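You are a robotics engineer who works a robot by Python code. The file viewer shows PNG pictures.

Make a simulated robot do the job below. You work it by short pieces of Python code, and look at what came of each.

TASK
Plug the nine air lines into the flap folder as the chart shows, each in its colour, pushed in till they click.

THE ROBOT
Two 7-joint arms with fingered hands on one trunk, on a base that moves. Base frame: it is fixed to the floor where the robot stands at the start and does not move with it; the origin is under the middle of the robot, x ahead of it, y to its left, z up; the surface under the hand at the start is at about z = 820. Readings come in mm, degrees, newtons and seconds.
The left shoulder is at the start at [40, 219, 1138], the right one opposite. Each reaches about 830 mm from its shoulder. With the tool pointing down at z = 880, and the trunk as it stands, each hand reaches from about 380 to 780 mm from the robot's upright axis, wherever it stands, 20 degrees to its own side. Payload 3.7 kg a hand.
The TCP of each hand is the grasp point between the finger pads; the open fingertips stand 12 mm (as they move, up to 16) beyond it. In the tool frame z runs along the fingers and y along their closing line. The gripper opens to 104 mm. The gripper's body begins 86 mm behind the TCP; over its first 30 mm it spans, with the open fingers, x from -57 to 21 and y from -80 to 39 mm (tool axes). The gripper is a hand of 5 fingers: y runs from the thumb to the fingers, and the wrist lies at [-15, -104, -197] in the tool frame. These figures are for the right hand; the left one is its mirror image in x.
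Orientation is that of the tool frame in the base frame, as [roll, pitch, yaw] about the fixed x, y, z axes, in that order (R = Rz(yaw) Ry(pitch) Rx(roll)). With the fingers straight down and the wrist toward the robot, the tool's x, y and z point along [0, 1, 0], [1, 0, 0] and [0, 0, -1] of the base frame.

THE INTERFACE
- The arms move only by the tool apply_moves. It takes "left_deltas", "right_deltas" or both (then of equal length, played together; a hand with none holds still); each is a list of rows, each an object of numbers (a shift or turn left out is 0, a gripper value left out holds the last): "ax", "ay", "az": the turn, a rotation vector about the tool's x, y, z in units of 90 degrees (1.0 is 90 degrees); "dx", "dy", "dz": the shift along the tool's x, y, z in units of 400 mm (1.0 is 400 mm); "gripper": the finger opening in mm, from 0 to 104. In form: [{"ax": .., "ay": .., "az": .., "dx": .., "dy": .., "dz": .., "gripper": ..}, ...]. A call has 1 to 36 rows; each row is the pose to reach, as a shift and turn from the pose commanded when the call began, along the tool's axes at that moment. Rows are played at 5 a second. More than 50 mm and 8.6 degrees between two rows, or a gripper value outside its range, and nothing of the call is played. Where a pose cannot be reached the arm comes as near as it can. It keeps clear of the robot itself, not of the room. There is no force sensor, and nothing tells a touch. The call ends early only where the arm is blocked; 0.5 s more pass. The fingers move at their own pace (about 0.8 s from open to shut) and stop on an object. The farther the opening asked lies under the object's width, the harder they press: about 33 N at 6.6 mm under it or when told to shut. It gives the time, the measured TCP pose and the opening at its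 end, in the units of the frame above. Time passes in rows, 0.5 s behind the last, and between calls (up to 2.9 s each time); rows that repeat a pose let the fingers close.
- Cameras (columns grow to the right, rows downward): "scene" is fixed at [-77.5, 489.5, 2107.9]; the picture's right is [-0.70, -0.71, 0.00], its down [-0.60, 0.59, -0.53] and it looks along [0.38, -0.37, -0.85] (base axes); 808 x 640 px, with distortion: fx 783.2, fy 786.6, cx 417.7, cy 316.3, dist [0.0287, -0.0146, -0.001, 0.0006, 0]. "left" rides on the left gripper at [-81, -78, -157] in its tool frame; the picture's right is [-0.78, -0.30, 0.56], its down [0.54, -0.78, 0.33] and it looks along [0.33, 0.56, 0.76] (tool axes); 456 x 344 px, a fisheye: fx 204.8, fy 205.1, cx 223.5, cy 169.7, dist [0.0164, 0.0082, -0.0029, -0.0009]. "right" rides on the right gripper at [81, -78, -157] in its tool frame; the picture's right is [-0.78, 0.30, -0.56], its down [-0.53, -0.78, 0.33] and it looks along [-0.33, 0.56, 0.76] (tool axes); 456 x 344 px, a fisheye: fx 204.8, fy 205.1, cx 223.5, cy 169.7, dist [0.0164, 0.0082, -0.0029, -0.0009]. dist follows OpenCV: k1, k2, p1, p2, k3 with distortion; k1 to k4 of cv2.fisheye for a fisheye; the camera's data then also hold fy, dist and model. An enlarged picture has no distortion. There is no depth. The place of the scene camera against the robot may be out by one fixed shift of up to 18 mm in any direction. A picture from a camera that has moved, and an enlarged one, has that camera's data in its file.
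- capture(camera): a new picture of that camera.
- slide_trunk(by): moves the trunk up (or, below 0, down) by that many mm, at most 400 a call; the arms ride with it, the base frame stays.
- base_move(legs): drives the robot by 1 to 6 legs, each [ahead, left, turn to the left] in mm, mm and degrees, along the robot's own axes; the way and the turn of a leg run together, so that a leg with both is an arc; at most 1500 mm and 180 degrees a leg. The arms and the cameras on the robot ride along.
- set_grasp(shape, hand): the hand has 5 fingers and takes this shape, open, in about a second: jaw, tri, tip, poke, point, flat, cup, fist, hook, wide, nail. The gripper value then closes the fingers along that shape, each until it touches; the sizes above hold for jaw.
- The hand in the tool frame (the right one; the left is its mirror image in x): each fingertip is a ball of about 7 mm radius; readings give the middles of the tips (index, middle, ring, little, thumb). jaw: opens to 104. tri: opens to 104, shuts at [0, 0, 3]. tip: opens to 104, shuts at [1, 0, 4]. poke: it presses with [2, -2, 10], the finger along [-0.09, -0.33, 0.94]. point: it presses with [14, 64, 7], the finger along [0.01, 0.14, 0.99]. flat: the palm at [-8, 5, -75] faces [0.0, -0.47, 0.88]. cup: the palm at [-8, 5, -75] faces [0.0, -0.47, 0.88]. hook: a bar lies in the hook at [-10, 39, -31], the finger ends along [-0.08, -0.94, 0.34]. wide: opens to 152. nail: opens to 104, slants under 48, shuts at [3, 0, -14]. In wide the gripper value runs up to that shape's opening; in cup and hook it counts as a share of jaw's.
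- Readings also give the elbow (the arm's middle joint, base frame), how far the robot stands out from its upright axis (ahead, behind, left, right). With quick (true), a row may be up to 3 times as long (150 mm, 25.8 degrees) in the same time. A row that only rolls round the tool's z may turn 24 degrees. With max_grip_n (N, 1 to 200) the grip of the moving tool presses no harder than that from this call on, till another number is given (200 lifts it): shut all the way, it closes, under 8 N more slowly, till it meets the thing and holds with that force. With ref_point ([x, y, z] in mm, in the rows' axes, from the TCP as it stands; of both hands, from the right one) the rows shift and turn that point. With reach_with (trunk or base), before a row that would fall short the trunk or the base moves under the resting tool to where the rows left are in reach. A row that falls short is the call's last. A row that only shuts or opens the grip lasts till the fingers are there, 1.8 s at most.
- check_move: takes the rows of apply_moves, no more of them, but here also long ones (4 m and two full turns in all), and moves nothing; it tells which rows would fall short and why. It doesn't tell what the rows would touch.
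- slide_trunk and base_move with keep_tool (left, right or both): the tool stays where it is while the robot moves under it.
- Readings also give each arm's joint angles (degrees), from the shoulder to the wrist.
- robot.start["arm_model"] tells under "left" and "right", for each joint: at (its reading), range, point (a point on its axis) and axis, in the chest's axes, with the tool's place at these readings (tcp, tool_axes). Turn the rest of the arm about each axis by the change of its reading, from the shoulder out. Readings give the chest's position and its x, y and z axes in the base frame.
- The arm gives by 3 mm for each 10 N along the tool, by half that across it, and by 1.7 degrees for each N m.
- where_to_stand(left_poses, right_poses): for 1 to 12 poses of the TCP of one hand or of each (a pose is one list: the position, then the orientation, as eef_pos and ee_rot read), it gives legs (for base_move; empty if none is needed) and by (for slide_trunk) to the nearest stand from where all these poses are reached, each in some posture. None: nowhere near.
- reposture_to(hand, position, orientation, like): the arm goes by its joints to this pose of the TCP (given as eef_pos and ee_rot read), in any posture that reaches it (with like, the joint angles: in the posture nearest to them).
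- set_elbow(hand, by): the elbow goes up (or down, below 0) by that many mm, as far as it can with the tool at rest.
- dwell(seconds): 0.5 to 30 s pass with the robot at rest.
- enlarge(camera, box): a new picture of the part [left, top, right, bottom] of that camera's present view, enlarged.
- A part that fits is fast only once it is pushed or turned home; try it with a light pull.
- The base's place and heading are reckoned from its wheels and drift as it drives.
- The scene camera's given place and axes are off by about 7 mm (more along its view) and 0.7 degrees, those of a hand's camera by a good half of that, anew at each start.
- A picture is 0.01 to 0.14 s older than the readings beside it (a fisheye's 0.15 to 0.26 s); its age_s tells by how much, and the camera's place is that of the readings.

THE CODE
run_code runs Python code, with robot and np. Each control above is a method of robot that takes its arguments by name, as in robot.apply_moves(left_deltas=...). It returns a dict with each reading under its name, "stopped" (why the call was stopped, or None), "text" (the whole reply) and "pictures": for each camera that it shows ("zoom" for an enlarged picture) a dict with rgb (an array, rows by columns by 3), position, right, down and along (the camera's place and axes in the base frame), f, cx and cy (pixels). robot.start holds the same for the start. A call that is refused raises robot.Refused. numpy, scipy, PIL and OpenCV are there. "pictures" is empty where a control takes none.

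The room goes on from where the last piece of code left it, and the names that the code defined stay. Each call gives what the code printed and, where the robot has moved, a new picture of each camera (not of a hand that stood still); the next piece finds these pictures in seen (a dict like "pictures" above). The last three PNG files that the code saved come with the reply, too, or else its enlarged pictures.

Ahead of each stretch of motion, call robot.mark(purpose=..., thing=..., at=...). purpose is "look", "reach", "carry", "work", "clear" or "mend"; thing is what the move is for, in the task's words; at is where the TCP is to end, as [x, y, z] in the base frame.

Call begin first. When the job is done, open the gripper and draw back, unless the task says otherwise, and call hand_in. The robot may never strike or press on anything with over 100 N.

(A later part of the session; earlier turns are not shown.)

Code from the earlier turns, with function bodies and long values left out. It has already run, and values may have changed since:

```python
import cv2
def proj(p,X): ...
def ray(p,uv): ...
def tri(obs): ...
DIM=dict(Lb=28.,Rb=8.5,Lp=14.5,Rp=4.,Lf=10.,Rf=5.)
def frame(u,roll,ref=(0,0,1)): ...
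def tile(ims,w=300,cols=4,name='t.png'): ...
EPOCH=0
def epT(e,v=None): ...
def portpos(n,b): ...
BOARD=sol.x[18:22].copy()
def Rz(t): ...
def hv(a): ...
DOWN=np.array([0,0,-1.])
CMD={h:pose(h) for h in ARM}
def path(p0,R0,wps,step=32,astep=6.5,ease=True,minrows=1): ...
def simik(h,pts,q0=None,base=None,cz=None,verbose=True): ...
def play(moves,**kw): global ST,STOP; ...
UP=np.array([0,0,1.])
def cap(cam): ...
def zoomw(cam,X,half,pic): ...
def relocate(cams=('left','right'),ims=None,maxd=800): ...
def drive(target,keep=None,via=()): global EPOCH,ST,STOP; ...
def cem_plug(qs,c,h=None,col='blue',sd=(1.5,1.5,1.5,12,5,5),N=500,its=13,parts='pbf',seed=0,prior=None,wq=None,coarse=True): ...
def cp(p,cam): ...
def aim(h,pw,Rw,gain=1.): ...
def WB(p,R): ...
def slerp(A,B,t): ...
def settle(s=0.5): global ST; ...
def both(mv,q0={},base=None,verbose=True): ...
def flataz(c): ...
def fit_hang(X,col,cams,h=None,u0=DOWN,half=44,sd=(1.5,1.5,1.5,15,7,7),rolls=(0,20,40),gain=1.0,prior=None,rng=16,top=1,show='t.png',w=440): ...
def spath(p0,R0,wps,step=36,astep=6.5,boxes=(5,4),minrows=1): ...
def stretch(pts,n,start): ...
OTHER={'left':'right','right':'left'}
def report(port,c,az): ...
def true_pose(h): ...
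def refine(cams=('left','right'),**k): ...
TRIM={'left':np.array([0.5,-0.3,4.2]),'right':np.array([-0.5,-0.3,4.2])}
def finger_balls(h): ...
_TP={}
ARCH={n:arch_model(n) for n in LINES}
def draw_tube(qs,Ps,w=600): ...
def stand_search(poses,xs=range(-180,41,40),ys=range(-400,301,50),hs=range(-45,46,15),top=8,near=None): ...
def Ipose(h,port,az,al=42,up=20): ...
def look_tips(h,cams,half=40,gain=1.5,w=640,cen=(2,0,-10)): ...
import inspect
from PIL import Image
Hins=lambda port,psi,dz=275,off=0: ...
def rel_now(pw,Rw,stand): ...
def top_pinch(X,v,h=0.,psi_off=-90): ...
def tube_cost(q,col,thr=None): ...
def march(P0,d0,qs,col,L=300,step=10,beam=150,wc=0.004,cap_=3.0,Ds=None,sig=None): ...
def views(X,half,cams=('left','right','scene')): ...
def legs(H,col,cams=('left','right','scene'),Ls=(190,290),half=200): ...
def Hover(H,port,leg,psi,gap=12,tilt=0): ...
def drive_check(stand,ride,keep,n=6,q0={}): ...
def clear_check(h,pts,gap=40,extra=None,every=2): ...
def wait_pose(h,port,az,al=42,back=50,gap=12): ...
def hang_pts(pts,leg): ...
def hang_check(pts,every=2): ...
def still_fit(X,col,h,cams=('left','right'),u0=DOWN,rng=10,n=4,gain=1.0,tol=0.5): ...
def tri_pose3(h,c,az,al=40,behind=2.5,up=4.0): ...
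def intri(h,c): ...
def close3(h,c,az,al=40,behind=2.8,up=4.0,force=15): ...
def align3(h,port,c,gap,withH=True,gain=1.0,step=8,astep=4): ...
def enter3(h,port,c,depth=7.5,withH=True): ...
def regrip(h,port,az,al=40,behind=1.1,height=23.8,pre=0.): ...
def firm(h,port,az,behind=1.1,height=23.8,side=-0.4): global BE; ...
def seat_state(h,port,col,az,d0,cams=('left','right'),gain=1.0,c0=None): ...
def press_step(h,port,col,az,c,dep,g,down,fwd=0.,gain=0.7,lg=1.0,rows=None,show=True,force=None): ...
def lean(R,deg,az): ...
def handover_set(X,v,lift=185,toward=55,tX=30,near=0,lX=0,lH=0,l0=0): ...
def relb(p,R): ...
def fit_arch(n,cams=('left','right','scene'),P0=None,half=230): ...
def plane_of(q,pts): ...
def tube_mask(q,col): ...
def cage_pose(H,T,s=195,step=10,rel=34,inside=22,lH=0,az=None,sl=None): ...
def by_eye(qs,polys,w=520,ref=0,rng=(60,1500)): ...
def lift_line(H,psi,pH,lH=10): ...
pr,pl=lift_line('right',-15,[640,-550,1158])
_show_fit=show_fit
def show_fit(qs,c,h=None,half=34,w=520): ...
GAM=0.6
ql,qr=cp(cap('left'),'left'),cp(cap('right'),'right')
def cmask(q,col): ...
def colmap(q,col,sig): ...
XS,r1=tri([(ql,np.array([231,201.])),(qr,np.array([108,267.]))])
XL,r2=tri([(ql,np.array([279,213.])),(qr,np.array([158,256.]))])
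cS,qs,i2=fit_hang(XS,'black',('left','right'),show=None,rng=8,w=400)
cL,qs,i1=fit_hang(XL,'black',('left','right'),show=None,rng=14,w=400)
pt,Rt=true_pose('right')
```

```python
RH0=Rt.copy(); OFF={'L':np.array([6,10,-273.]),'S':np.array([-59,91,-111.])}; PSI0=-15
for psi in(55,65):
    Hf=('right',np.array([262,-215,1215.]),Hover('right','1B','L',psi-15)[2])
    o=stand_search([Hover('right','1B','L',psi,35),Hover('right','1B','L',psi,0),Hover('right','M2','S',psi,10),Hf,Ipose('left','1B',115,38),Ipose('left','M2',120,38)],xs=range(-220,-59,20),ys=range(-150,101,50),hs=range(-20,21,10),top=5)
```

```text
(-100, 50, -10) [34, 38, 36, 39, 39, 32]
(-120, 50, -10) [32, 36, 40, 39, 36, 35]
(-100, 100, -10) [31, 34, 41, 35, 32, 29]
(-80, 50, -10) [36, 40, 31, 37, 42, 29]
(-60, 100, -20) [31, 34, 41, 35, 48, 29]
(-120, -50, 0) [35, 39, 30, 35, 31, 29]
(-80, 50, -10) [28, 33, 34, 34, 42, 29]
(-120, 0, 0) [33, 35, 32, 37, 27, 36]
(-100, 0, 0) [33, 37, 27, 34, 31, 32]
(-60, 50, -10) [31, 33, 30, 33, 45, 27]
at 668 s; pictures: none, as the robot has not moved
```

```python
STAND=(-110,0,-3); pc,Rc=CMD['left']
tl=(np.array([610,-330,1185.]),Rc)
pl=path(pc,Rc,[(pc+[10,50,25],Rc),tl],step=30)
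tH=WB(np.array([410,-560,1205.]),Rz(np.radians(10))@RH0); pr=[CMD['right']]*2+spath(*CMD['right'],[(CMD['right'][0]+[-70,-25,25],CMD['right'][1]),tH],step=34)
both({'left':pl,'right':pr}); clear_check('left',pl,40,every=1); drive_check(STAND,{'left':tl},{'right':tH},n=8)
```

```text
left 9 rows; min margin 36 end 47 jump 6 q [102, 62, -70, 97, 85, -63, 50] elbow [ 300.  -26. 1169.]
right 17 rows; min margin 22 end 25 jump 7 q [125, 26, -77, 111, 84, -90, 83] elbow [ 218. -859. 1301.]
  arms gap 102 at row 2 spheres [25, 24] end 197
left (tube, chart/knob, lowest): [(38, 110, 1005), (25, 92, 1018), (2, 84, 1037), (-12, 86, 1059), (-28, 98, 1084), (-43, 117, 1089), (-57, 138, 1091), (-71, 151, 1103), (-75, 159, 1109)]
[  10. -473.  -11.] left [ 610. -330. 1185.] m 46 arch -51 st 154 right [ 413. -550. 1205.] m 32 arch -341 st 405 arms 197
[  -7. -405.  -10.] left [ 590. -251. 1185.] m 46 arch -84 st 162 right [ 413. -550. 1205.] m 30 arch -341 st 405 arms 246
[ -24. -338.   -9.] left [ 570. -171. 1185.] m 46 arch -122 st 185 right [ 413. -550. 1205.] m 32 arch -341 st 405 arms 305
[ -42. -270.   -8.] left [ 549.  -92. 1185.] m 46 arch -102 st 209 right [ 413. -550. 1205.] m 37 arch -341 st 405 arms 370
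[ -59. -203.   -6.] left [ 528.  -12. 1185.] m 46 arch -100 st 234 right [ 413. -550. 1205.] m 38 arch -341 st 405 arms 440
[ -76. -135.   -5.] left [ 507.   67. 1185.] m 46 arch -144 st 259 right [ 413. -550. 1205.] m 39 arch -341 st 405 arms 512
[-93. -68.  -4.] left [ 486.  146. 1185.] m 46 arch -203 st 284 right [ 413. -550. 1205.] m 40 arch -341 st 405 arms 585
[-110.    0.   -3.] left [ 464.  225. 1185.] m 46 arch -269 st 318 right [ 413. -550. 1205.] m 40 arch -341 st 405 arms 660
at 668 s; pictures: none, as the robot has not moved
```

```python
robot.mark(purpose='carry',thing='black line to port 1B',at=Hover('right','1B','L',60)[1].tolist())
play({'left':(pl,40),'right':(pr,None)})
ST=robot.set_grasp(shape='tri',hand='left')
r=drive(STAND,keep='right'); settle(0.5); ob=relocate(); print([(o['cam'],o['port']) for o in ob])
Te,qs=fit_arch('e'); Ta,_=fit_arch('a'); print(Te[::4].round()); print(Ta[::4].round())
tile(draw_tube(qs,[Te,Ta]),520,3)
```

```text
t 672.1 stopped None
left [ 610.4 -328.4 1183. ] err [ 0.4  1.6 -2. ] [-0.   0.2  0. ] gap 39.9 tips [-0.1, 26.8, 4.5] [0.2, -28.4, 3.9] q [103, 63, -71, 97, 85, -62, 50] elbow [296.1, -23.8, 1170.8] cz 1128.4
right [ 412.1 -551.6 1204. ] err [-0.8 -1.2 -1. ] [-0.4 -0.1  0. ] gap 0.0 tips [4.8, -12.4, -3.4] [-6.0, 7.1, -1.9] q [116, 23, -67, 111, 78, -99, 82] elbow [243.8, -852.5, 1266.1] cz 1128.4
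legs [[-176.5, 464.7, 8.2]] now [-107.1    2.5   -3.9] stopped None t 683.6 [('left', [471.0, 218.0, 1184.0]), ('right', [405.0, -569.0, 1204.0])]
drift [-0.65 -2.3  -0.34] n [('left', 8), ('right', 6)] rms 0.67
drift [-0.66 -2.25 -0.34] n [('left', 8), ('right', 6)] rms 0.63
[('left', 'AIR'), ('left', 'P'), ('left', '1B'), ('left', '2B'), ('left', 'L1'), ('left', '3A'), ('left', '3B'), ('left', '4B'), ('right', '2B'), ('right', '3A'), ('right', '3B'), ('right', '4A'), ('right', '4B'), ('right', 'N1')]
[[ 488. -128.  884.]
 [ 488. -128.  924.]
 [ 486. -130.  965.]
 [ 475. -137. 1002.]
 [ 456. -146. 1036.]
 [ 431. -154. 1068.]
 [ 422. -178. 1099.]
 [ 413. -215. 1112.]
 [ 401. -233. 1084.]
 [ 380. -230. 1051.]
 [ 352. -219. 1021.]
 [ 337. -212.  988.]
 [ 320. -208.  953.]
 [ 311. -205.  914.]]
[[ 482. -199.  884.]
 [ 482. -199.  924.]
 [ 477. -184.  979.]
 [ 468. -158. 1010.]
 [ 460. -132. 1031.]
 [ 447. -110. 1060.]
 [ 433.  -90. 1091.]
 [ 416.  -65. 1109.]
 [ 394.  -43. 1084.]
 [ 375.  -25. 1056.]
 [ 359.   -7. 1024.]
 [ 349.   11.  989.]
 [ 337.   30.  955.]
 [ 332.   34.  915.]]
at 692 s; pictures: scene, right, left, t.png
```

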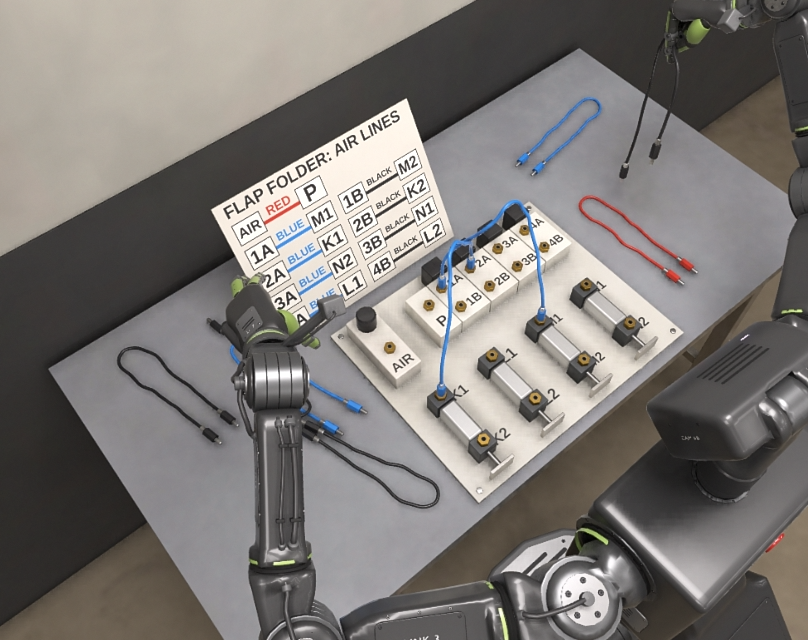

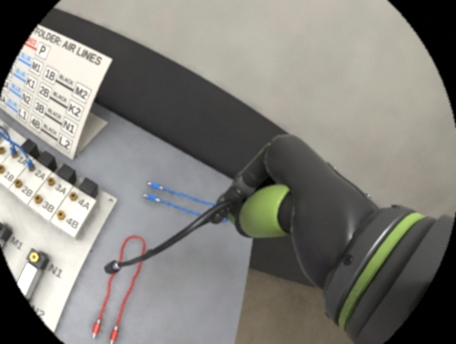

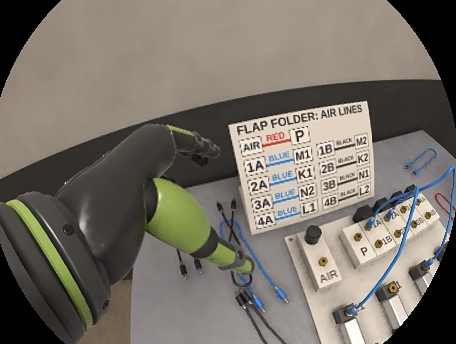

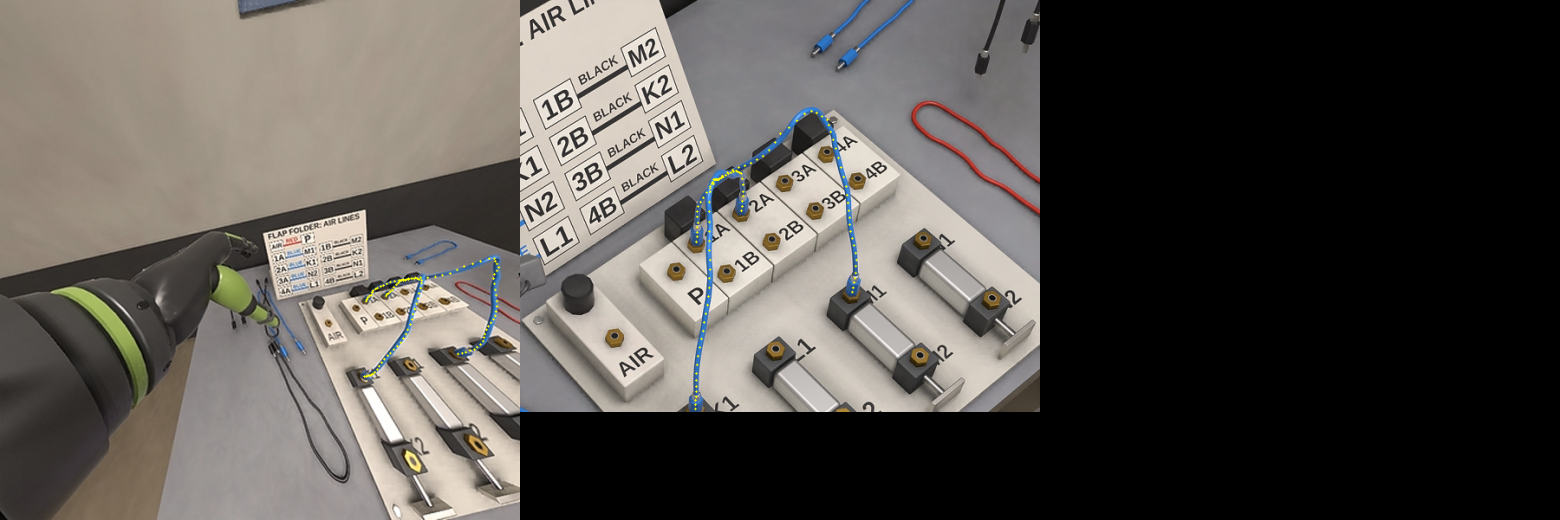

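```python
ARCH['e']=Te; ARCH['a']=Ta; refine(); pt,Rt=true_pose('right'); qsn=cp(cap('scene'),'scene'); qr=cp(cap('right'),'right')
Q10=Rz(np.radians(10))
def on_ray(q,uv,X):
    d=ray(q,np.array(uv,float)); return q['position']+d*((X-q['position'])@d)
XL=on_ray(qsn,(624,171),pt+Q10@OFF['L']); XS=on_ray(qsn,(655,151),pt+Q10@OFF['S'])
cL,qs,i1=fit_hang(XL,'black',('right','scene'),show=None,rng=20,w=400); cS,qs,i2=fit_hang(XS,'black',('right','scene'),show=None,rng=20,w=400)
tile(i1+i2,400,4); print(cL[0]-pt,cS[0]-pt)
```

```text
left pose fix [-0.29  0.01  0.1   0.02  0.03  0.12] sd [0.52 0.25 0.46 0.04 0.06 0.02] ports ['AIR', 'P', '1B', '2B', 'L1', '3A', '3B', '4B'] rms 0.04
right pose fix [ 0.04  0.15 -0.74 -0.06  0.01  0.08] sd [0.6  0.52 0.48 0.06 0.07 0.04] ports ['2B', '3A', '3B', '4A', '4B', 'N1'] rms 0.06
score 0.777 C [ 404.2 -560.   930.3] u [-0.055  0.042 -0.998] flat az 40 tip [ 402.7 -558.9  903.4] coarse 0.46
score 0.777 C [ 404.2 -560.   930.3] u [-0.056  0.042 -0.998] flat az 41 tip [ 402.7 -558.9  903.4] coarse 0.46
score 1.065 C [ 331.3 -497.8 1085. ] u [-0.141  0.264 -0.954] flat az 10 tip [ 327.5 -490.7 1059.2] coarse 0.46
score 1.065 C [ 331.3 -497.8 1085. ] u [-0.141  0.265 -0.954] flat az 8 tip [ 327.5 -490.6 1059.2] coarse 0.46
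[   2.49325381   14.98318368 -272.37239228] [ -70.42410792   77.21834128 -117.71753108]
at 701 s; pictures: t.png
```

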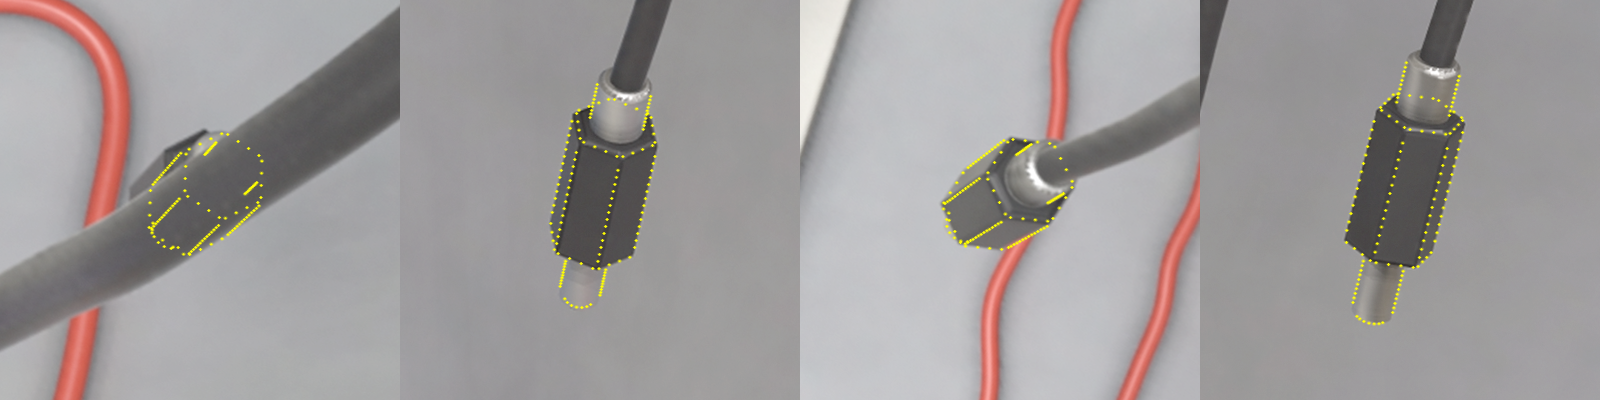

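```python
RH0=Rt.copy(); OFF={'L':cL[0]-pt,'S':cS[0]-pt}; PSI0=-5; AZ=110
_,pe,Re_=Hover('right','1B','L',60,14); Re_=lean(Re_,-8,60+224); pe=pe+[-6,3,0]
W=[(np.array([300,-410,1222.]),slerp(RH0,Re_,0.3)),(np.array([262,-265,1225.]),slerp(RH0,Re_,0.6)),(np.array([272,-160,1225.]),slerp(RH0,Re_,0.85)),(np.array([365,-122,1215.]),Re_),(pe,Re_)]
pr=spath(*CMD['right'],[WB(*w) for w in W],step=32)
pw,Rw=wait_pose('left','1B',AZ,al=37,back=55,gap=14); R0_=true_pose('left')[1]
pl=path(*CMD['left'],[WB(np.array([420,150,1080.]),slerp(R0_,Rw,0.75)),WB(np.array([405,30,985.]),Rw),WB(pw,Rw)],step=36,astep=8)
n=max(len(pl),len(pr)); pl=stretch(pl,n,CMD['left']); pr=stretch(pr,n,CMD['right']) if len(pr)<n else pr
both({'left':pl,'right':pr}); hang_check(pr); clear_check('left',pl,36); clear_check('right',pr,0); simik('left',pl)
```

```text
left 27 rows; min margin 24 end 29 jump 14 q [64, 15, -46, 67, 108, -86, -130] elbow [ 238.  268. 1007.]
right 27 rows; min margin 26 end 37 jump 8 q [118, 28, -91, 60, 127, -77, -26] elbow [ 164. -362. 1267.]
  arms gap 146 at row 26 spheres [19, 0] end 146
L to tubes [324, 313, 285, 243, 198, 152, 103, 63, 63, 81, 82, 44, 26, 22] tip z [904, 906, 911, 917, 922, 924, 925, 926, 926, 923, 916, 906, 900, 898]
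S to tubes [270, 264, 249, 231, 215, 207, 205, 201, 197, 170, 121, 86, 71, 68] tip z [1059, 1061, 1066, 1072, 1076, 1079, 1080, 1080, 1080, 1078, 1071, 1061, 1054, 1053]
left (tube, chart/knob, lowest): [(-262, 311, 1106), (-262, 311, 1097), (-258, 305, 1088), (-248, 295, 1080), (-232, 282, 1073), (-213, 267, 1040), (-192, 249, 1010), (-171, 230, 1006), (-148, 209, 1002), (-106, 172, 988), (-50, 128, 968), (4, 107, 954), (8, 108, 946), (3, 111, 947)]
right (tube, chart/knob, lowest): [(-346, 435, 1136), (-337, 435, 1129), (-313, 436, 1125), (-277, 440, 1123), (-239, 446, 1127), (-207, 455, 1138), (-188, 469, 1155), (-174, 478, 1178), (-172, 444, 1203), (-159, 404, 1211), (-116, 365, 1204), (-96, 339, 1194), (-93, 324, 1188), (-93, 318, 1186)]
left 27 rows; margins [46, 45, 44, 44, 44, 45, 43, 35, 28, 26, 26, 26, 28, 26, 25, 24, 25, 27, 30, 30, 28, 26, 26, 27, 28, 29, 29] maxjump 14 q [  64.   15.  -46.   67.  108.  -86. -130.] elbow [ 238.  268. 1007.]
at 703 s; pictures: none, as the robot has not moved
```

```python
robot.mark(purpose='carry',thing='black line to port 1B',at=pr[-1][0].tolist())
play({'left':(pl,list(np.interp(range(n),[0,8,n],[90,34,34]))),'right':(pr,None)}); settle(1.5)
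K=portpos('1B',BOARD); c=still_fit(K+UP*41,'black','left',rng=22); report('1B',c,AZ); intri('left',c)
```

```text
t 709.7 stopped None
left [419.7 -72.6 963.1] err [ 1.5  0.5 -0.3] [-0.2 -0.1  0. ] gap 35.5 tips [-8.4, 24.2, 3.5] [0.1, -24.3, 2.7] q [70, 20, -58, 68, 119, -80, -134] elbow [241.9, 289.5, 1033.5] cz 1130.0
right [ 442.2 -119.9 1197.1] err [ 0.7  3.  -0.4] [-0.  -0.   0.1] gap 0.0 tips [5.0, -12.2, -2.3] [-5.5, 7.4, -3.2] q [104, 24, -61, 62, 102, -89, -19] elbow [194.8, -354.9, 1212.2] cz 1130.0
left pose fix [ 0.08 -0.09 -0.85  0.02  0.06  0.09] sd [0.2  0.14 0.23 0.04 0.06 0.03] ports ['AIR', 'P', '1B', '2B', 'L1', '3A', '3B'] rms 0.03
right pose fix [ 0.15  1.09  0.24  0.06 -0.02  0.14] sd [0.51 0.5  0.14 0.06 0.06 0.02] ports ['P', 'K2', '2B', 'L1', '4A', '4B', 'N1'] rms 0.05
score 1.027 C [ 410.4 -123.7  933.8] u [-0.109 -0.024 -0.994] flat az 54 tip [ 407.4 -124.3  907. ] coarse 0.36
score 1.016 C [ 410.3 -123.8  933.8] u [-0.109 -0.038 -0.993] flat az 53 tip [ 407.4 -124.8  907. ] coarse 0.36
left pose fix [ 0.09 -0.11 -0.83  0.02  0.05  0.09] sd [0.2  0.14 0.23 0.04 0.06 0.03] ports ['AIR', 'P', '1B', '2B', 'L1', '3A', '3B'] rms 0.02
score 1.000 C [ 410.5 -123.9  933. ] u [-0.111 -0.043 -0.993] flat az 48 tip [ 407.5 -125.   906.2] coarse 0.36
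score 1.000 C [ 410.6 -124.   932.9] u [-0.111 -0.044 -0.993] flat az 51 tip [ 407.6 -125.1  906.1] coarse 0.36
score 1.022 C [ 410.5 -123.7  933.1] u [-0.109 -0.031 -0.994] flat az 51 tip [ 407.5 -124.6  906.3] coarse 0.38
score 1.021 C [ 410.5 -123.7  933.1] u [-0.108 -0.028 -0.994] flat az 51 tip [ 407.6 -124.5  906.3] coarse 0.38
1B tip: forward -7.24 sideways -25.03 height 22.16 | lean forward -0.5 sideways -6.5
axis ahead of the grip 38.4, sideways 18.4, grip above centre 30.9, alpha 36.5 beta 6.7 | tips (up,fwd,side) [[21.4, -44.2, 5.0], [35.4, -33.8, 5.7], [34.3, -39.8, -42.3]]
at 714 s; pictures: scene, right, left, t.png
```

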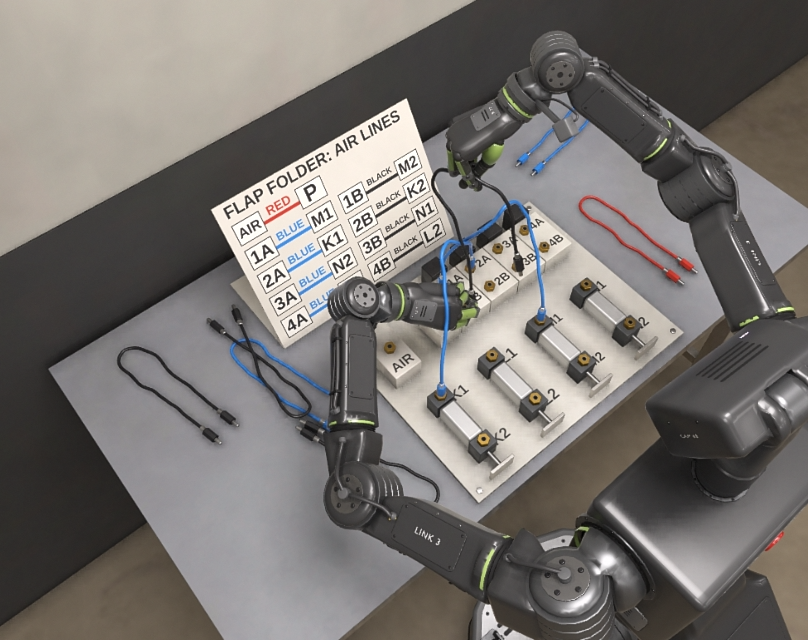

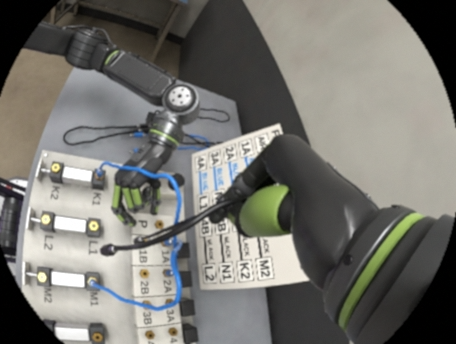

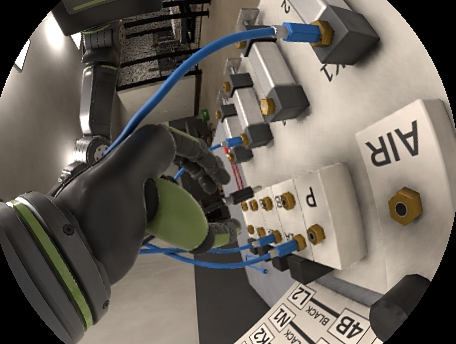

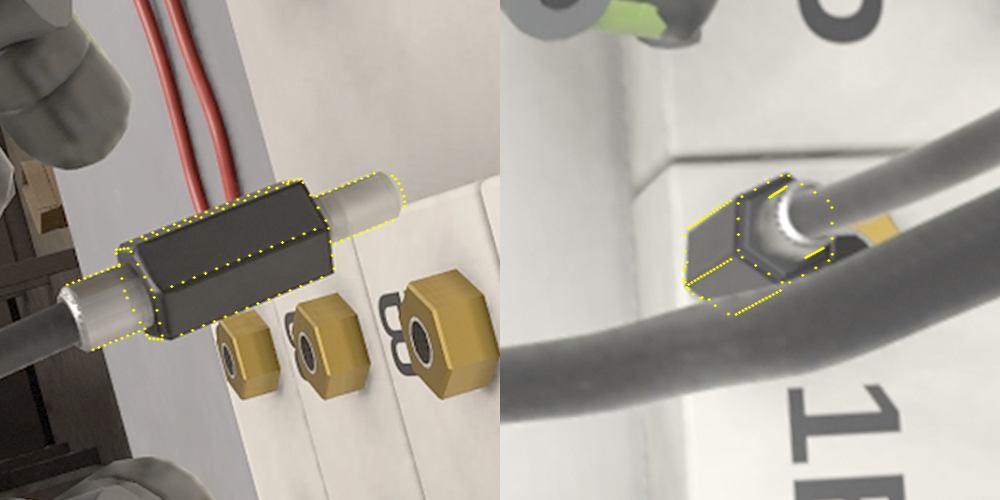

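```python
def reach3(h,c,col,az,al=38,thing='plug',g0=34,dH=None,cams=('left','right')):
    Re,_=epT(EPOCH); cn=c if dH is None else (c[0]+dH,)+tuple(c[1:])
    t=aim(h,*tri_pose3(h,cn,az,al,0.3,3.0)); pc,Rc=CMD[h]; d=t[0]-pc; z=t[1][:,2]; far=d@z
    wp=[(t[0]-z*far*0.55,t[1]),t] if far>25 else [t]
    mv={h:(path(pc,Rc,wp,step=16),None)}
    if dH is not None: H=OTHER[h]; mv[H]=(spath(*CMD[H],[(CMD[H][0]+Re.T@dH,CMD[H][1])],step=25,boxes=(4,3)),None); mv[h]=(stretch(mv[h][0],max(len(mv[H][0])+1,len(mv[h][0])),CMD[h]),None)
    n=len(mv[h][0]); mv[h]=(mv[h][0],list(np.linspace(g0,27,n)))
    robot.mark(purpose='reach',thing=thing,at=t[0].tolist()); play(mv); settle(0.5)
    c=still_fit(cn[0],col,h,cams=cams,u0=c[1],rng=0 if dH is None else 10,n=2); intri(h,c); return c
c=reach3('left',c,'black',AZ,thing='black plug for 1B')
```

```text
t 715.6 stopped None
left [ 412.6 -116.5  937.7] err [ 1.2 -0.4  0.2] [ 0.1 -0.1 -0.1] gap 27.2 tips [-9.0, 21.1, 5.1] [0.0, -20.8, 2.2] q [68, 12, -58, 60, 119, -80, -133] elbow [246.4, 247.2, 1024.0] cz 1130.2
left pose fix [-1.03  0.49  0.06 -0.04  0.03  0.09] sd [0.22 0.15 0.19 0.04 0.04 0.05] ports ['P', '1B', '2B', 'L1', 'L2', '3B'] rms 0.04
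right pose fix [ 0.1   1.13  0.3   0.05 -0.02  0.14] sd [0.51 0.5  0.14 0.06 0.06 0.02] ports ['P', 'K2', '2B', 'L1', '4A', '4B', 'N1'] rms 0.05
score 0.871 C [ 410.7 -123.   933.4] u [-0.122 -0.012 -0.993] flat az 54 tip [ 407.5 -123.3  906.6] coarse 0.00
score 0.864 C [ 410.7 -123.3  933.4] u [-0.121 -0.029 -0.992] flat az 54 tip [ 407.4 -124.1  906.6] coarse 0.00
score 0.730 C [ 411.4 -115.   935.4] u [-0.118 -0.111 -0.987] flat az 54 tip [ 408.2 -118.   908.8] coarse 0.30
score 0.717 C [ 411.2 -115.6  935.2] u [-0.112 -0.053 -0.992] flat az 52 tip [ 408.2 -117.   908.4] coarse 0.30
axis ahead of the grip -7.6, sideways -3.7, grip above centre -0.5, alpha 42.2 beta 1.9 | tips (up,fwd,side) [[-8.2, 0.8, 24.1], [5.5, 13.1, 23.2], [1.4, 5.5, -18.2]]
at 716 s; pictures: scene, left, t.png
```

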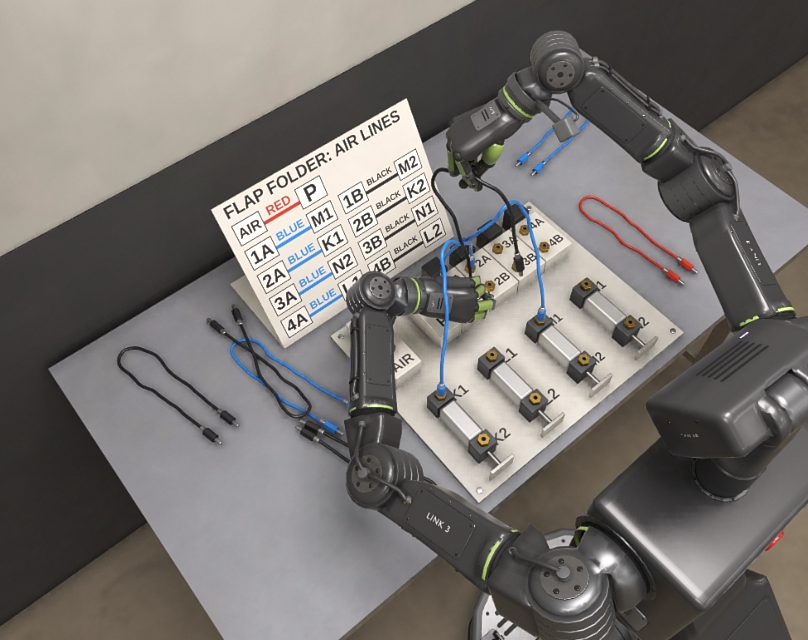

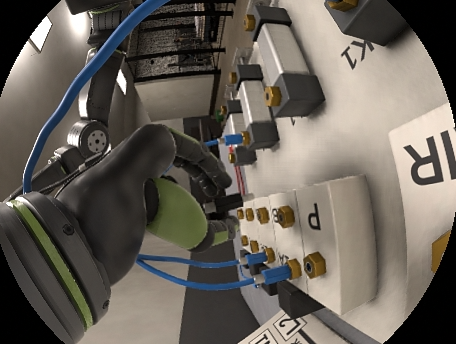

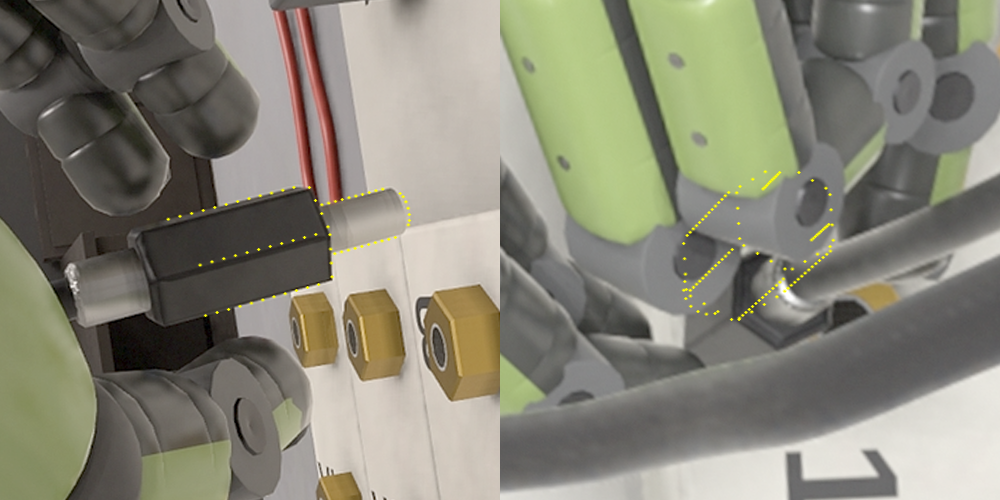

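```python
def still_fit(X,col,h,cams=('left','right'),u0=DOWN,rng=10,n=4,gain=1.0,tol=0.5,prior=None):
    last=None
    for k in range(n):
        refine(cams); c,qs,ims=fit_hang(X,col,cams,h=h,rng=rng,u0=u0,w=500,gain=gain,prior=prior); X=c[0]; u0=c[1]; rng=0
        if last is not None and np.linalg.norm(c[0]-last)<tol: break
        last=c[0]
    return c
c=still_fit(np.array([410.6,-123.5,933.2]),'black','left',u0=np.array([-.11,-.03,-.99]),rng=0,n=1); intri('left',c)
def close3(h,c,az,al=38,behind=0.3,up=3.2,force=7):
    pw,Rw=tri_pose3(h,c,az,al,behind,up); pt,Rt=true_pose(h); Re,_=epT(EPOCH); pc,Rc=CMD[h]; d=(pw+Rw@TRIM[h])-(pt+Rt@TRIM[h]); print('last shift',d.round(1))
    if np.linalg.norm(d)>1.0: t=(pc+Re.T@d,Rc); play({h:([t,t],[None,0])},max_grip_n=force)
    else: play({h:([(pc,Rc)],0)},max_grip_n=force)
    settle(0.5)
close3('left',c,AZ)
c=still_fit(c[0],'black','left',u0=c[1],rng=0,n=1); intri('left',c); report('1B',c,AZ); print(ST['left_finger_gap'])
```

```text
score 0.840 C [ 410.6 -126.2  932.8] u [-0.14  -0.095 -0.986] flat az 56 tip [ 406.9 -128.8  906.2] coarse 0.00
score 0.838 C [ 410.7 -123.5  933.3] u [-0.123 -0.05  -0.991] flat az 53 tip [ 407.3 -124.9  906.6] coarse 0.00
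axis ahead of the grip 2.6, sideways 0.3, grip above centre 3.4, alpha 40.9 beta 2.8 | tips (up,fwd,side) [[-4.8, -9.3, 19.9], [9.2, 2.8, 19.3], [5.5, -4.7, -22.2]]
last shift [ 0.5 -2.2 -0. ]
t 717.8 stopped None
left [ 413.9 -117.3  938.2] err [2.  1.  0.7] [ 0.1 -0.1  0. ] gap 8.7 tips [-8.6, 9.6, 3.8] [0.9, -13.3, 2.3] q [68, 12, -58, 59, 119, -80, -133] elbow [243.0, 243.6, 1022.8] cz 1130.2
left pose fix [-1.23  0.99  0.84  0.05  0.05  0.09] sd [0.2  0.13 0.18 0.04 0.04 0.04] ports ['P', '1B', '2B', 'L1', 'L2', '3A', '3B'] rms 0.04
right pose fix [ 0.19  0.97  0.2   0.07 -0.01  0.13] sd [0.55 0.54 0.15 0.06 0.07 0.02] ports ['K2', '2B', 'L1', '4A', '4B', 'N1'] rms 0.05
score 0.823 C [ 411.  -122.1  934.3] u [-0.015 -0.112 -0.994] flat az 8 tip [ 410.6 -125.1  907.5] coarse 0.00
score 0.822 C [ 410.  -127.5  933. ] u [ 0.011 -0.124 -0.992] flat az 43 tip [ 410.3 -130.9  906.2] coarse 0.00
axis ahead of the grip -2.7, sideways -1.0, grip above centre 1.3, alpha 44.3 beta -3.6 | tips (up,fwd,side) [[-4.3, -3.9, 11.3], [8.9, 8.2, 11.2], [2.1, 1.6, -12.1]]
1B tip: forward -5.68 sideways -22.35 height 23.37 | lean forward 5.7 sideways -3.0
8.9
at 718 s; pictures: scene, left, t.png
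```

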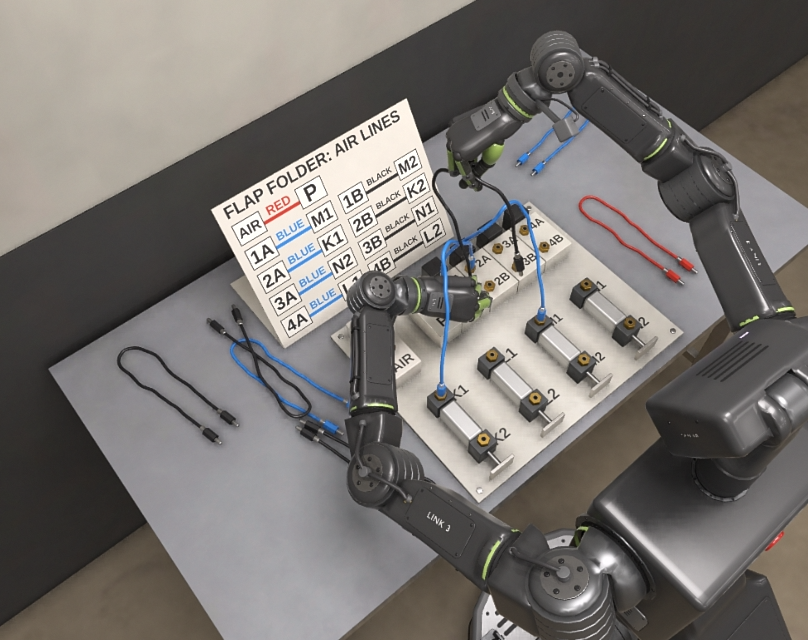

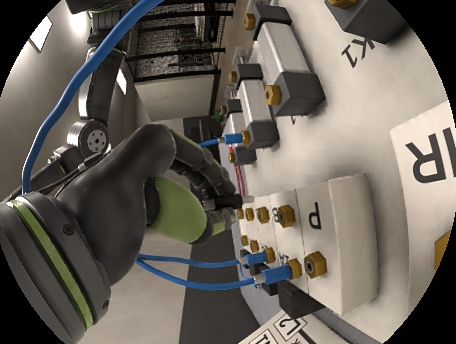

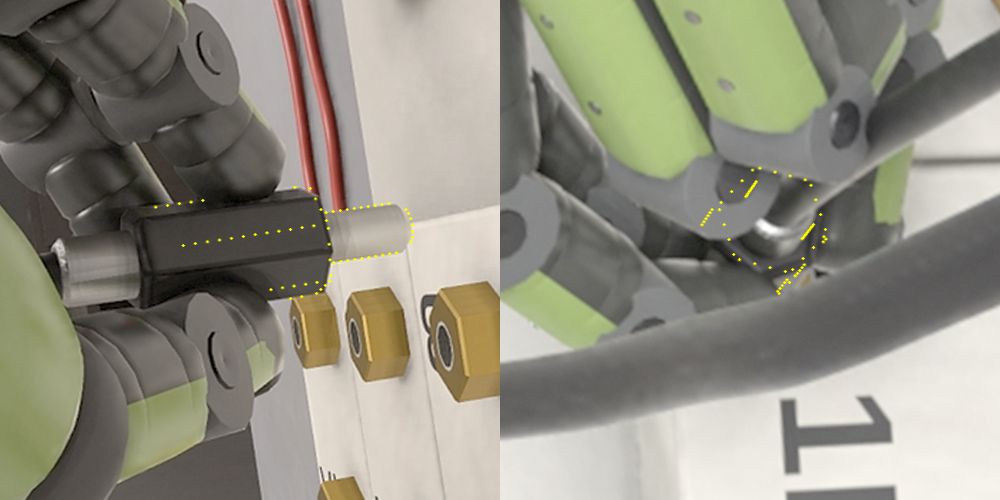

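```python
cg=(np.array([410.5,-125,933.5]),np.array([0,-0.06,-0.998]))
mv,(Cn,un)=align3('left','1B',cg,9.0); n=len(mv['left'][0])
pH,RH_=mv['right'][0][-1]; tH=(pH+[-8,0,-4],lean(RH_,20,284)); pr=spath(*CMD['right'],[tH],step=20,astep=6,boxes=(3,3)); mv={'left':(stretch(mv['left'][0],len(pr),CMD['left']),0),'right':(pr,None)}
both({h:v[0] for h,v in mv.items()})
robot.mark(purpose='carry',thing='black plug over port 1B',at=mv['left'][0][-1][0].tolist())
play(mv); settle(0.5)
c=still_fit(Cn,'black','left',rng=0,n=2); intri('left',c); report('1B',c,AZ); print(ST['left_finger_gap'])
```

```text
left 8 rows; min margin 28 end 28 jump 2 q [71, 5, -57, 45, 115, -85, -137] elbow [ 251.  213. 1035.]
right 8 rows; min margin 26 end 34 jump 3 q [95, 28, -55, 58, 114, -81, -22] elbow [ 194. -369. 1167.]
  arms gap 141 at row 7 spheres [19, 5] end 141
t 720.4 stopped None
left [ 435.2 -115.8  924.2] err [ 0.3  0.5 -0.1] [-0.1  0.2  0.1] gap 8.9 tips [-8.6, 9.6, 3.8] [1.1, -12.6, 3.0] q [72, 8, -62, 47, 120, -83, -138] elbow [251.1, 219.6, 1039.7] cz 1128.1
right [ 454.9 -120.8 1179.1] err [-1.6  1.2 -1. ] [-0.2 -0.3  0. ] gap 0.0 tips [5.2, -13.0, -3.4] [-5.5, 7.4, -3.2] q [95, 28, -55, 60, 113, -81, -21] elbow [191.9, -373.0, 1162.9] cz 1128.1
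left pose fix [-0.47  0.35 -0.58 -0.01 -0.02  0.09] sd [0.18 0.14 0.32 0.09 0.06 0.05] ports ['AIR', 'P', '1B', 'L1'] rms 0.04
right pose fix [ 0.15  1.94 -0.71  0.07 -0.05  0.08] sd [0.6  0.64 0.37 0.08 0.07 0.03] ports ['K2', '2B', 'L1', 'L2'] rms 0.09
score 0.973 C [ 432.5 -123.6  921.4] u [ 0.031 -0.105 -0.994] flat az 42 tip [ 433.4 -126.4  894.6] coarse 0.00
score 0.973 C [ 432.5 -123.6  921.4] u [ 0.031 -0.103 -0.994] flat az 42 tip [ 433.4 -126.4  894.6] coarse 0.00
left pose fix [-0.46  0.34 -0.54  0.   -0.01  0.09] sd [0.18 0.14 0.32 0.09 0.06 0.05] ports ['AIR', 'P', '1B', 'L1'] rms 0.04
score 0.987 C [ 432.4 -123.9  920.6] u [ 0.031 -0.122 -0.992] flat az 42 tip [ 433.2 -127.2  893.9] coarse 0.00
score 0.986 C [ 432.4 -123.9  920.6] u [ 0.031 -0.122 -0.992] flat az 42 tip [ 433.2 -127.2  893.9] coarse 0.00
axis ahead of the grip -0.2, sideways 1.2, grip above centre 2.6, alpha 49.0 beta -4.8 | tips (up,fwd,side) [[-2.2, -6.9, 9.1], [9.9, 6.8, 7.2], [4.3, -1.3, -12.9]]
1B tip: forward 3.99 sideways -1.79 height 9.74 | lean forward 7.2 sideways -0.7
8.8
at 721 s; pictures: scene, right, left, t.png
```

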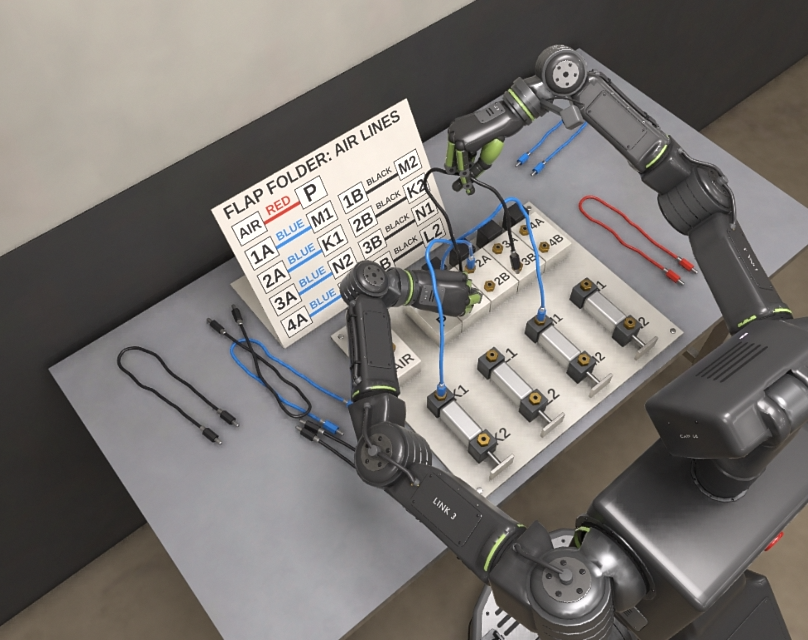

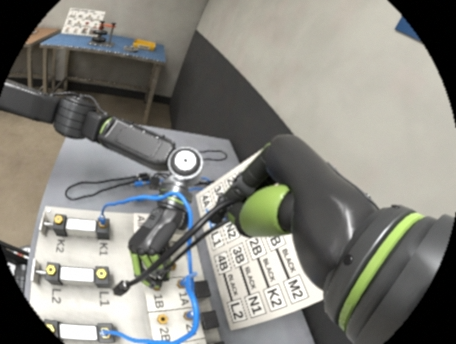

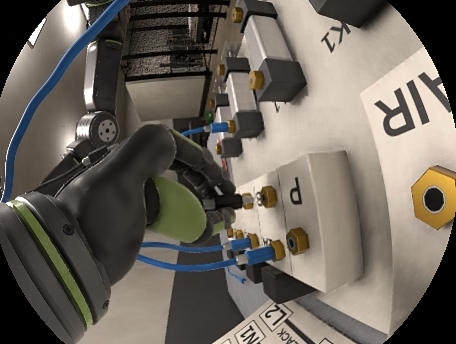

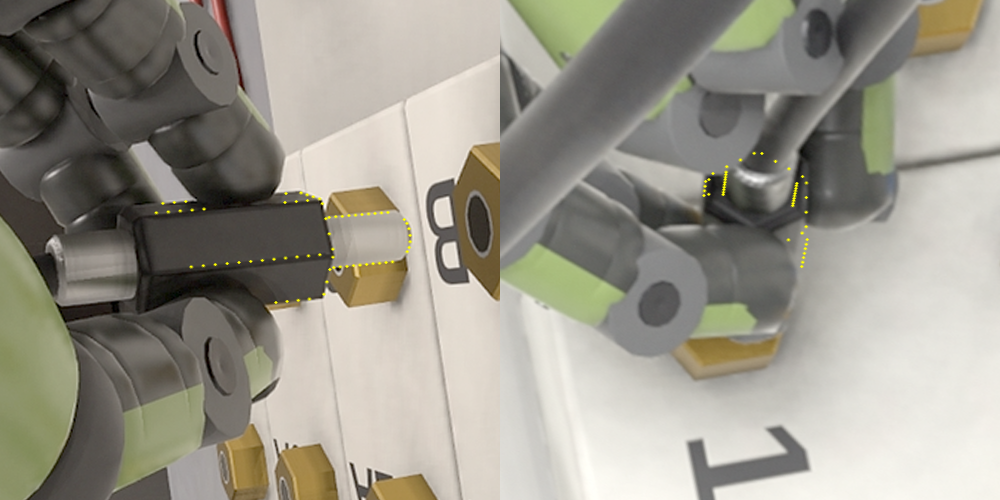

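```python
res=[]
q=zoomw('left',c[0]+2*c[1],32,cap('left'))[1]
for k,(ro,lf) in enumerate(((0,0),(20,0),(40,0),(0,.12),(20,.12),(40,.12))):
    u=DOWN-hv(AZ)*lf; u/=np.linalg.norm(u)
    cc,s,_=cem_plug([q],(c[0],)+frame(u,np.radians(ro),(1,0,0)),'left','black',seed=k,sd=(1.5,1.5,1.5,15,5,5)); res.append((s,cc))
    print('%.3f'%s,cc[0].round(1),'flat %.0f'%flataz(cc),end=' '); report('1B',cc,AZ)
res.sort(key=lambda r:-r[0]); GAM=0.5
tile(show_fit([q],res[0][1],'left',half=30,w=760)+show_fit([q],c,'left',half=30,w=760),760,2); GAM=0.6
```

```text
0.971 [ 432.3 -124.1  920.6] flat 50 1B tip: forward 5.49 sideways -0.48 height 9.93 | lean forward 9.9 sideways 2.4
1.240 [ 432.4 -124.2  920.6] flat 41 1B tip: forward 3.96 sideways -1.89 height 9.64 | lean forward 6.4 sideways -0.9
1.239 [ 432.4 -124.3  920.5] flat 41 1B tip: forward 4.02 sideways -1.91 height 9.61 | lean forward 6.4 sideways -0.8
0.974 [ 432.3 -124.3  920.6] flat 49 1B tip: forward 5.64 sideways -0.55 height 9.89 | lean forward 9.9 sideways 2.4
1.240 [ 432.5 -124.1  920.6] flat 41 1B tip: forward 3.86 sideways -1.84 height 9.68 | lean forward 6.5 sideways -0.9
1.239 [ 432.4 -124.3  920.5] flat 41 1B tip: forward 4.02 sideways -1.91 height 9.61 | lean forward 6.4 sideways -0.8
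at 721 s; pictures: t.png
```

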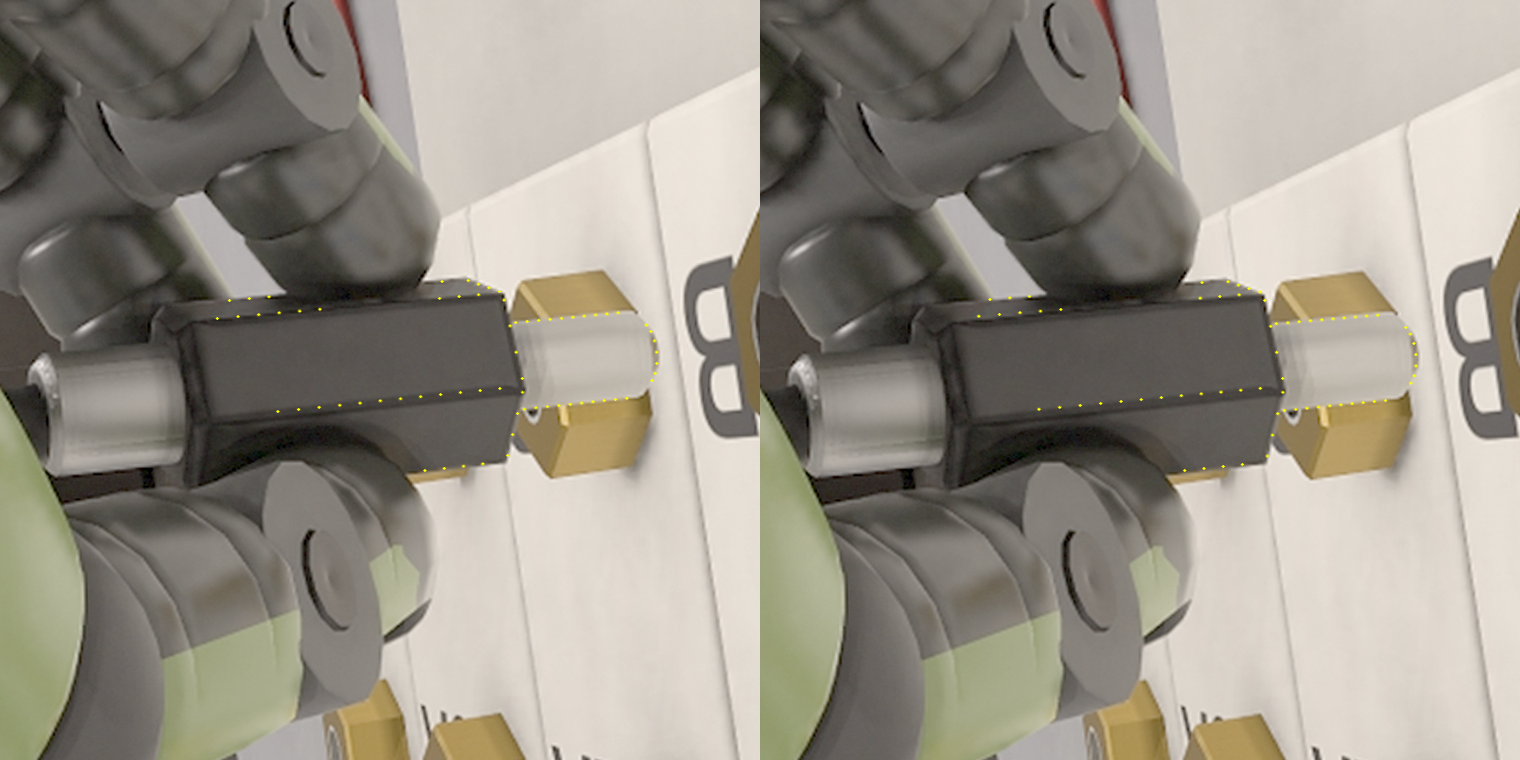

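```python
pT,RT=true_pose('left'); im=cv2.resize((255*(q['rgb']/255.)**0.6).astype(np.uint8),None,fx=1.6,fy=1.6)
for b_,r_ in finger_balls('left'):
    X=pT+RT@b_; uv=proj(q,X)[0]*1.6; rr=r_*q['f']/np.linalg.norm(X-q['position'])*1.6; cv2.circle(im,tuple(uv.astype(int)),int(rr),(255,255,0),1)
Image.fromarray(im).save('t.png')
```

```text
at 721 s; pictures: t.png
```

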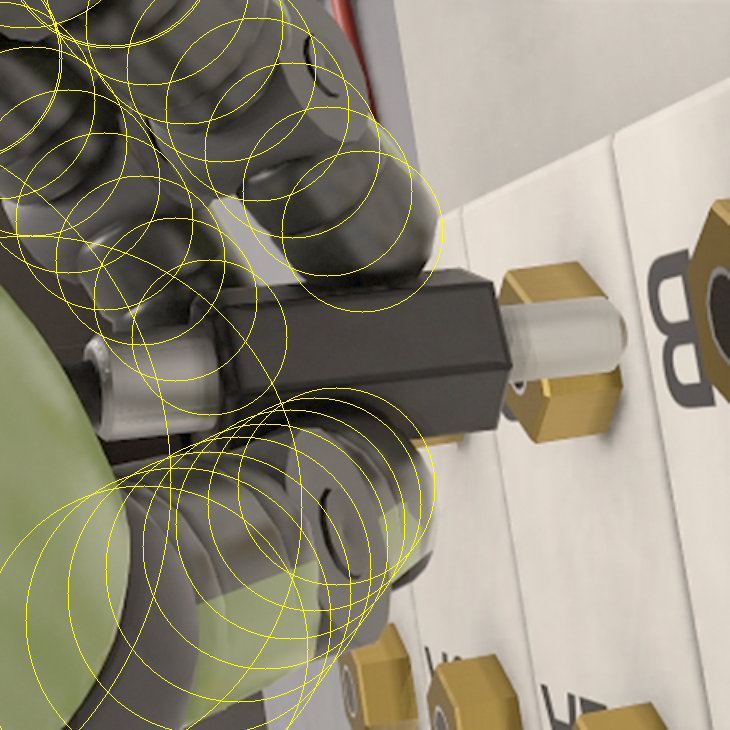

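```python
exec(inspect.getsource(finger_balls).replace("(np.array([8*sx,-28,-55]),17),(np.array([8*sx,-30,-75]),21)","(np.array([4*sx,-32,-58]),11),(np.array([8*sx,-30,-75]),17.5)").replace("8.8,11.5,8","8.0,10.5,8")); _TP.clear()
def fit_held(h,X,u0,col,cams=None,wq=None,show='t.png',prior=None,rolls=(0,15,30,45)):
    cams=cams or (h,OTHER[h]); refine(cams); qs=[zoomw(cm,np.array(X)+2*np.array(u0),34,cap(cm))[1] for cm in cams]; wq=wq or ([1,0.45] if col=='black' else [1,0.8])
    ok=[i for i,q in enumerate(qs) if q is not None]; qs=[qs[i] for i in ok]; wq=[wq[i] for i in ok]; u0=np.array(u0)/np.linalg.norm(u0)
    res=[cem_plug(qs,(np.array(X,float),)+frame(u0,np.radians(ro),(1,0,0)),h,col,seed=i,sd=(1.5,1.5,1.5,12,5,5),wq=wq,prior=prior) for i,ro in enumerate(rolls)]; res.sort(key=lambda r:-r[1])
    for c,s,_ in res[:2]: print('score %.3f'%s,'C',c[0].round(1),'u',c[1].round(3),'flat az %.0f'%flataz(c))
    c=res[0][0]; tile(show_fit(qs,c,h,w=500),500,len(qs),show); intri(h,c); return c
c=fit_held('left',c[0],c[1],'black'); report('1B',c,AZ)
mv,(Cn,un)=align3('left','1B',c,2.5); play(mv); settle(0.5)
c=fit_held('left',Cn,DOWN,'black'); report('1B',c,AZ)
```

```text
score 0.978 C [ 432.5 -124.1  920.6] u [ 0.023 -0.121 -0.992] flat az 41
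score 0.977 C [ 432.4 -124.4  920.5] u [ 0.019 -0.17  -0.985] flat az 41
axis ahead of the grip -0.0, sideways 1.2, grip above centre 2.7, alpha 48.7 beta -4.4 | tips (up,fwd,side) [[-2.2, -7.1, 9.1], [10.0, 6.5, 7.3], [4.4, -1.5, -12.8]]
1B tip: forward 4.09 sideways -1.97 height 9.65 | lean forward 6.9 sideways -1.1
t 722.8 stopped None
left [ 437.6 -115.1  916.6] err [ 1.5  0.6 -1.2] [-0.2 -0.1 -0.1] gap 8.8 tips [-8.6, 9.6, 3.8] [1.1, -11.8, 1.2] q [75, 4, -64, 42, 118, -86, -134] elbow [258.3, 202.5, 1056.8] cz 1128.1
right [ 459.2 -122.5 1172.1] err [ 1.1  1.  -1.3] [-0.3 -0.2 -0. ] gap 0.0 tips [5.2, -13.0, -3.4] [-5.5, 7.4, -3.2] q [94, 28, -55, 60, 112, -81, -21] elbow [194.1, -369.3, 1162.3] cz 1128.1
left pose fix [-0.73  1.23 -0.08  0.01  0.07  0.09] sd [0.15 0.18 0.32 0.11 0.04 0.04] ports ['AIR', 'P', 'L1', 'L2'] rms 0.03
right pose fix [-0.32  3.05 -0.31  0.12 -0.02  0.13] sd [0.6  0.68 0.38 0.09 0.08 0.03] ports ['K2', '2B', 'L1', 'L2'] rms 0.07
score 0.937 C [ 434.2 -121.3  913.9] u [-0.007 -0.034 -0.999] flat az 42
score 0.932 C [ 434.3 -121.1  914. ] u [-0.007 -0.035 -0.999] flat az 42
axis ahead of the grip -1.5, sideways 0.3, grip above centre 1.9, alpha 50.3 beta -3.2 | tips (up,fwd,side) [[-3.0, -5.7, 9.9], [8.9, 8.2, 8.3], [4.0, 0.1, -12.0]]
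1B tip: forward -0.35 sideways 0.68 height 2.83 | lean forward 1.7 sideways -1.1
at 723 s; pictures: scene, right, left, t.png
```

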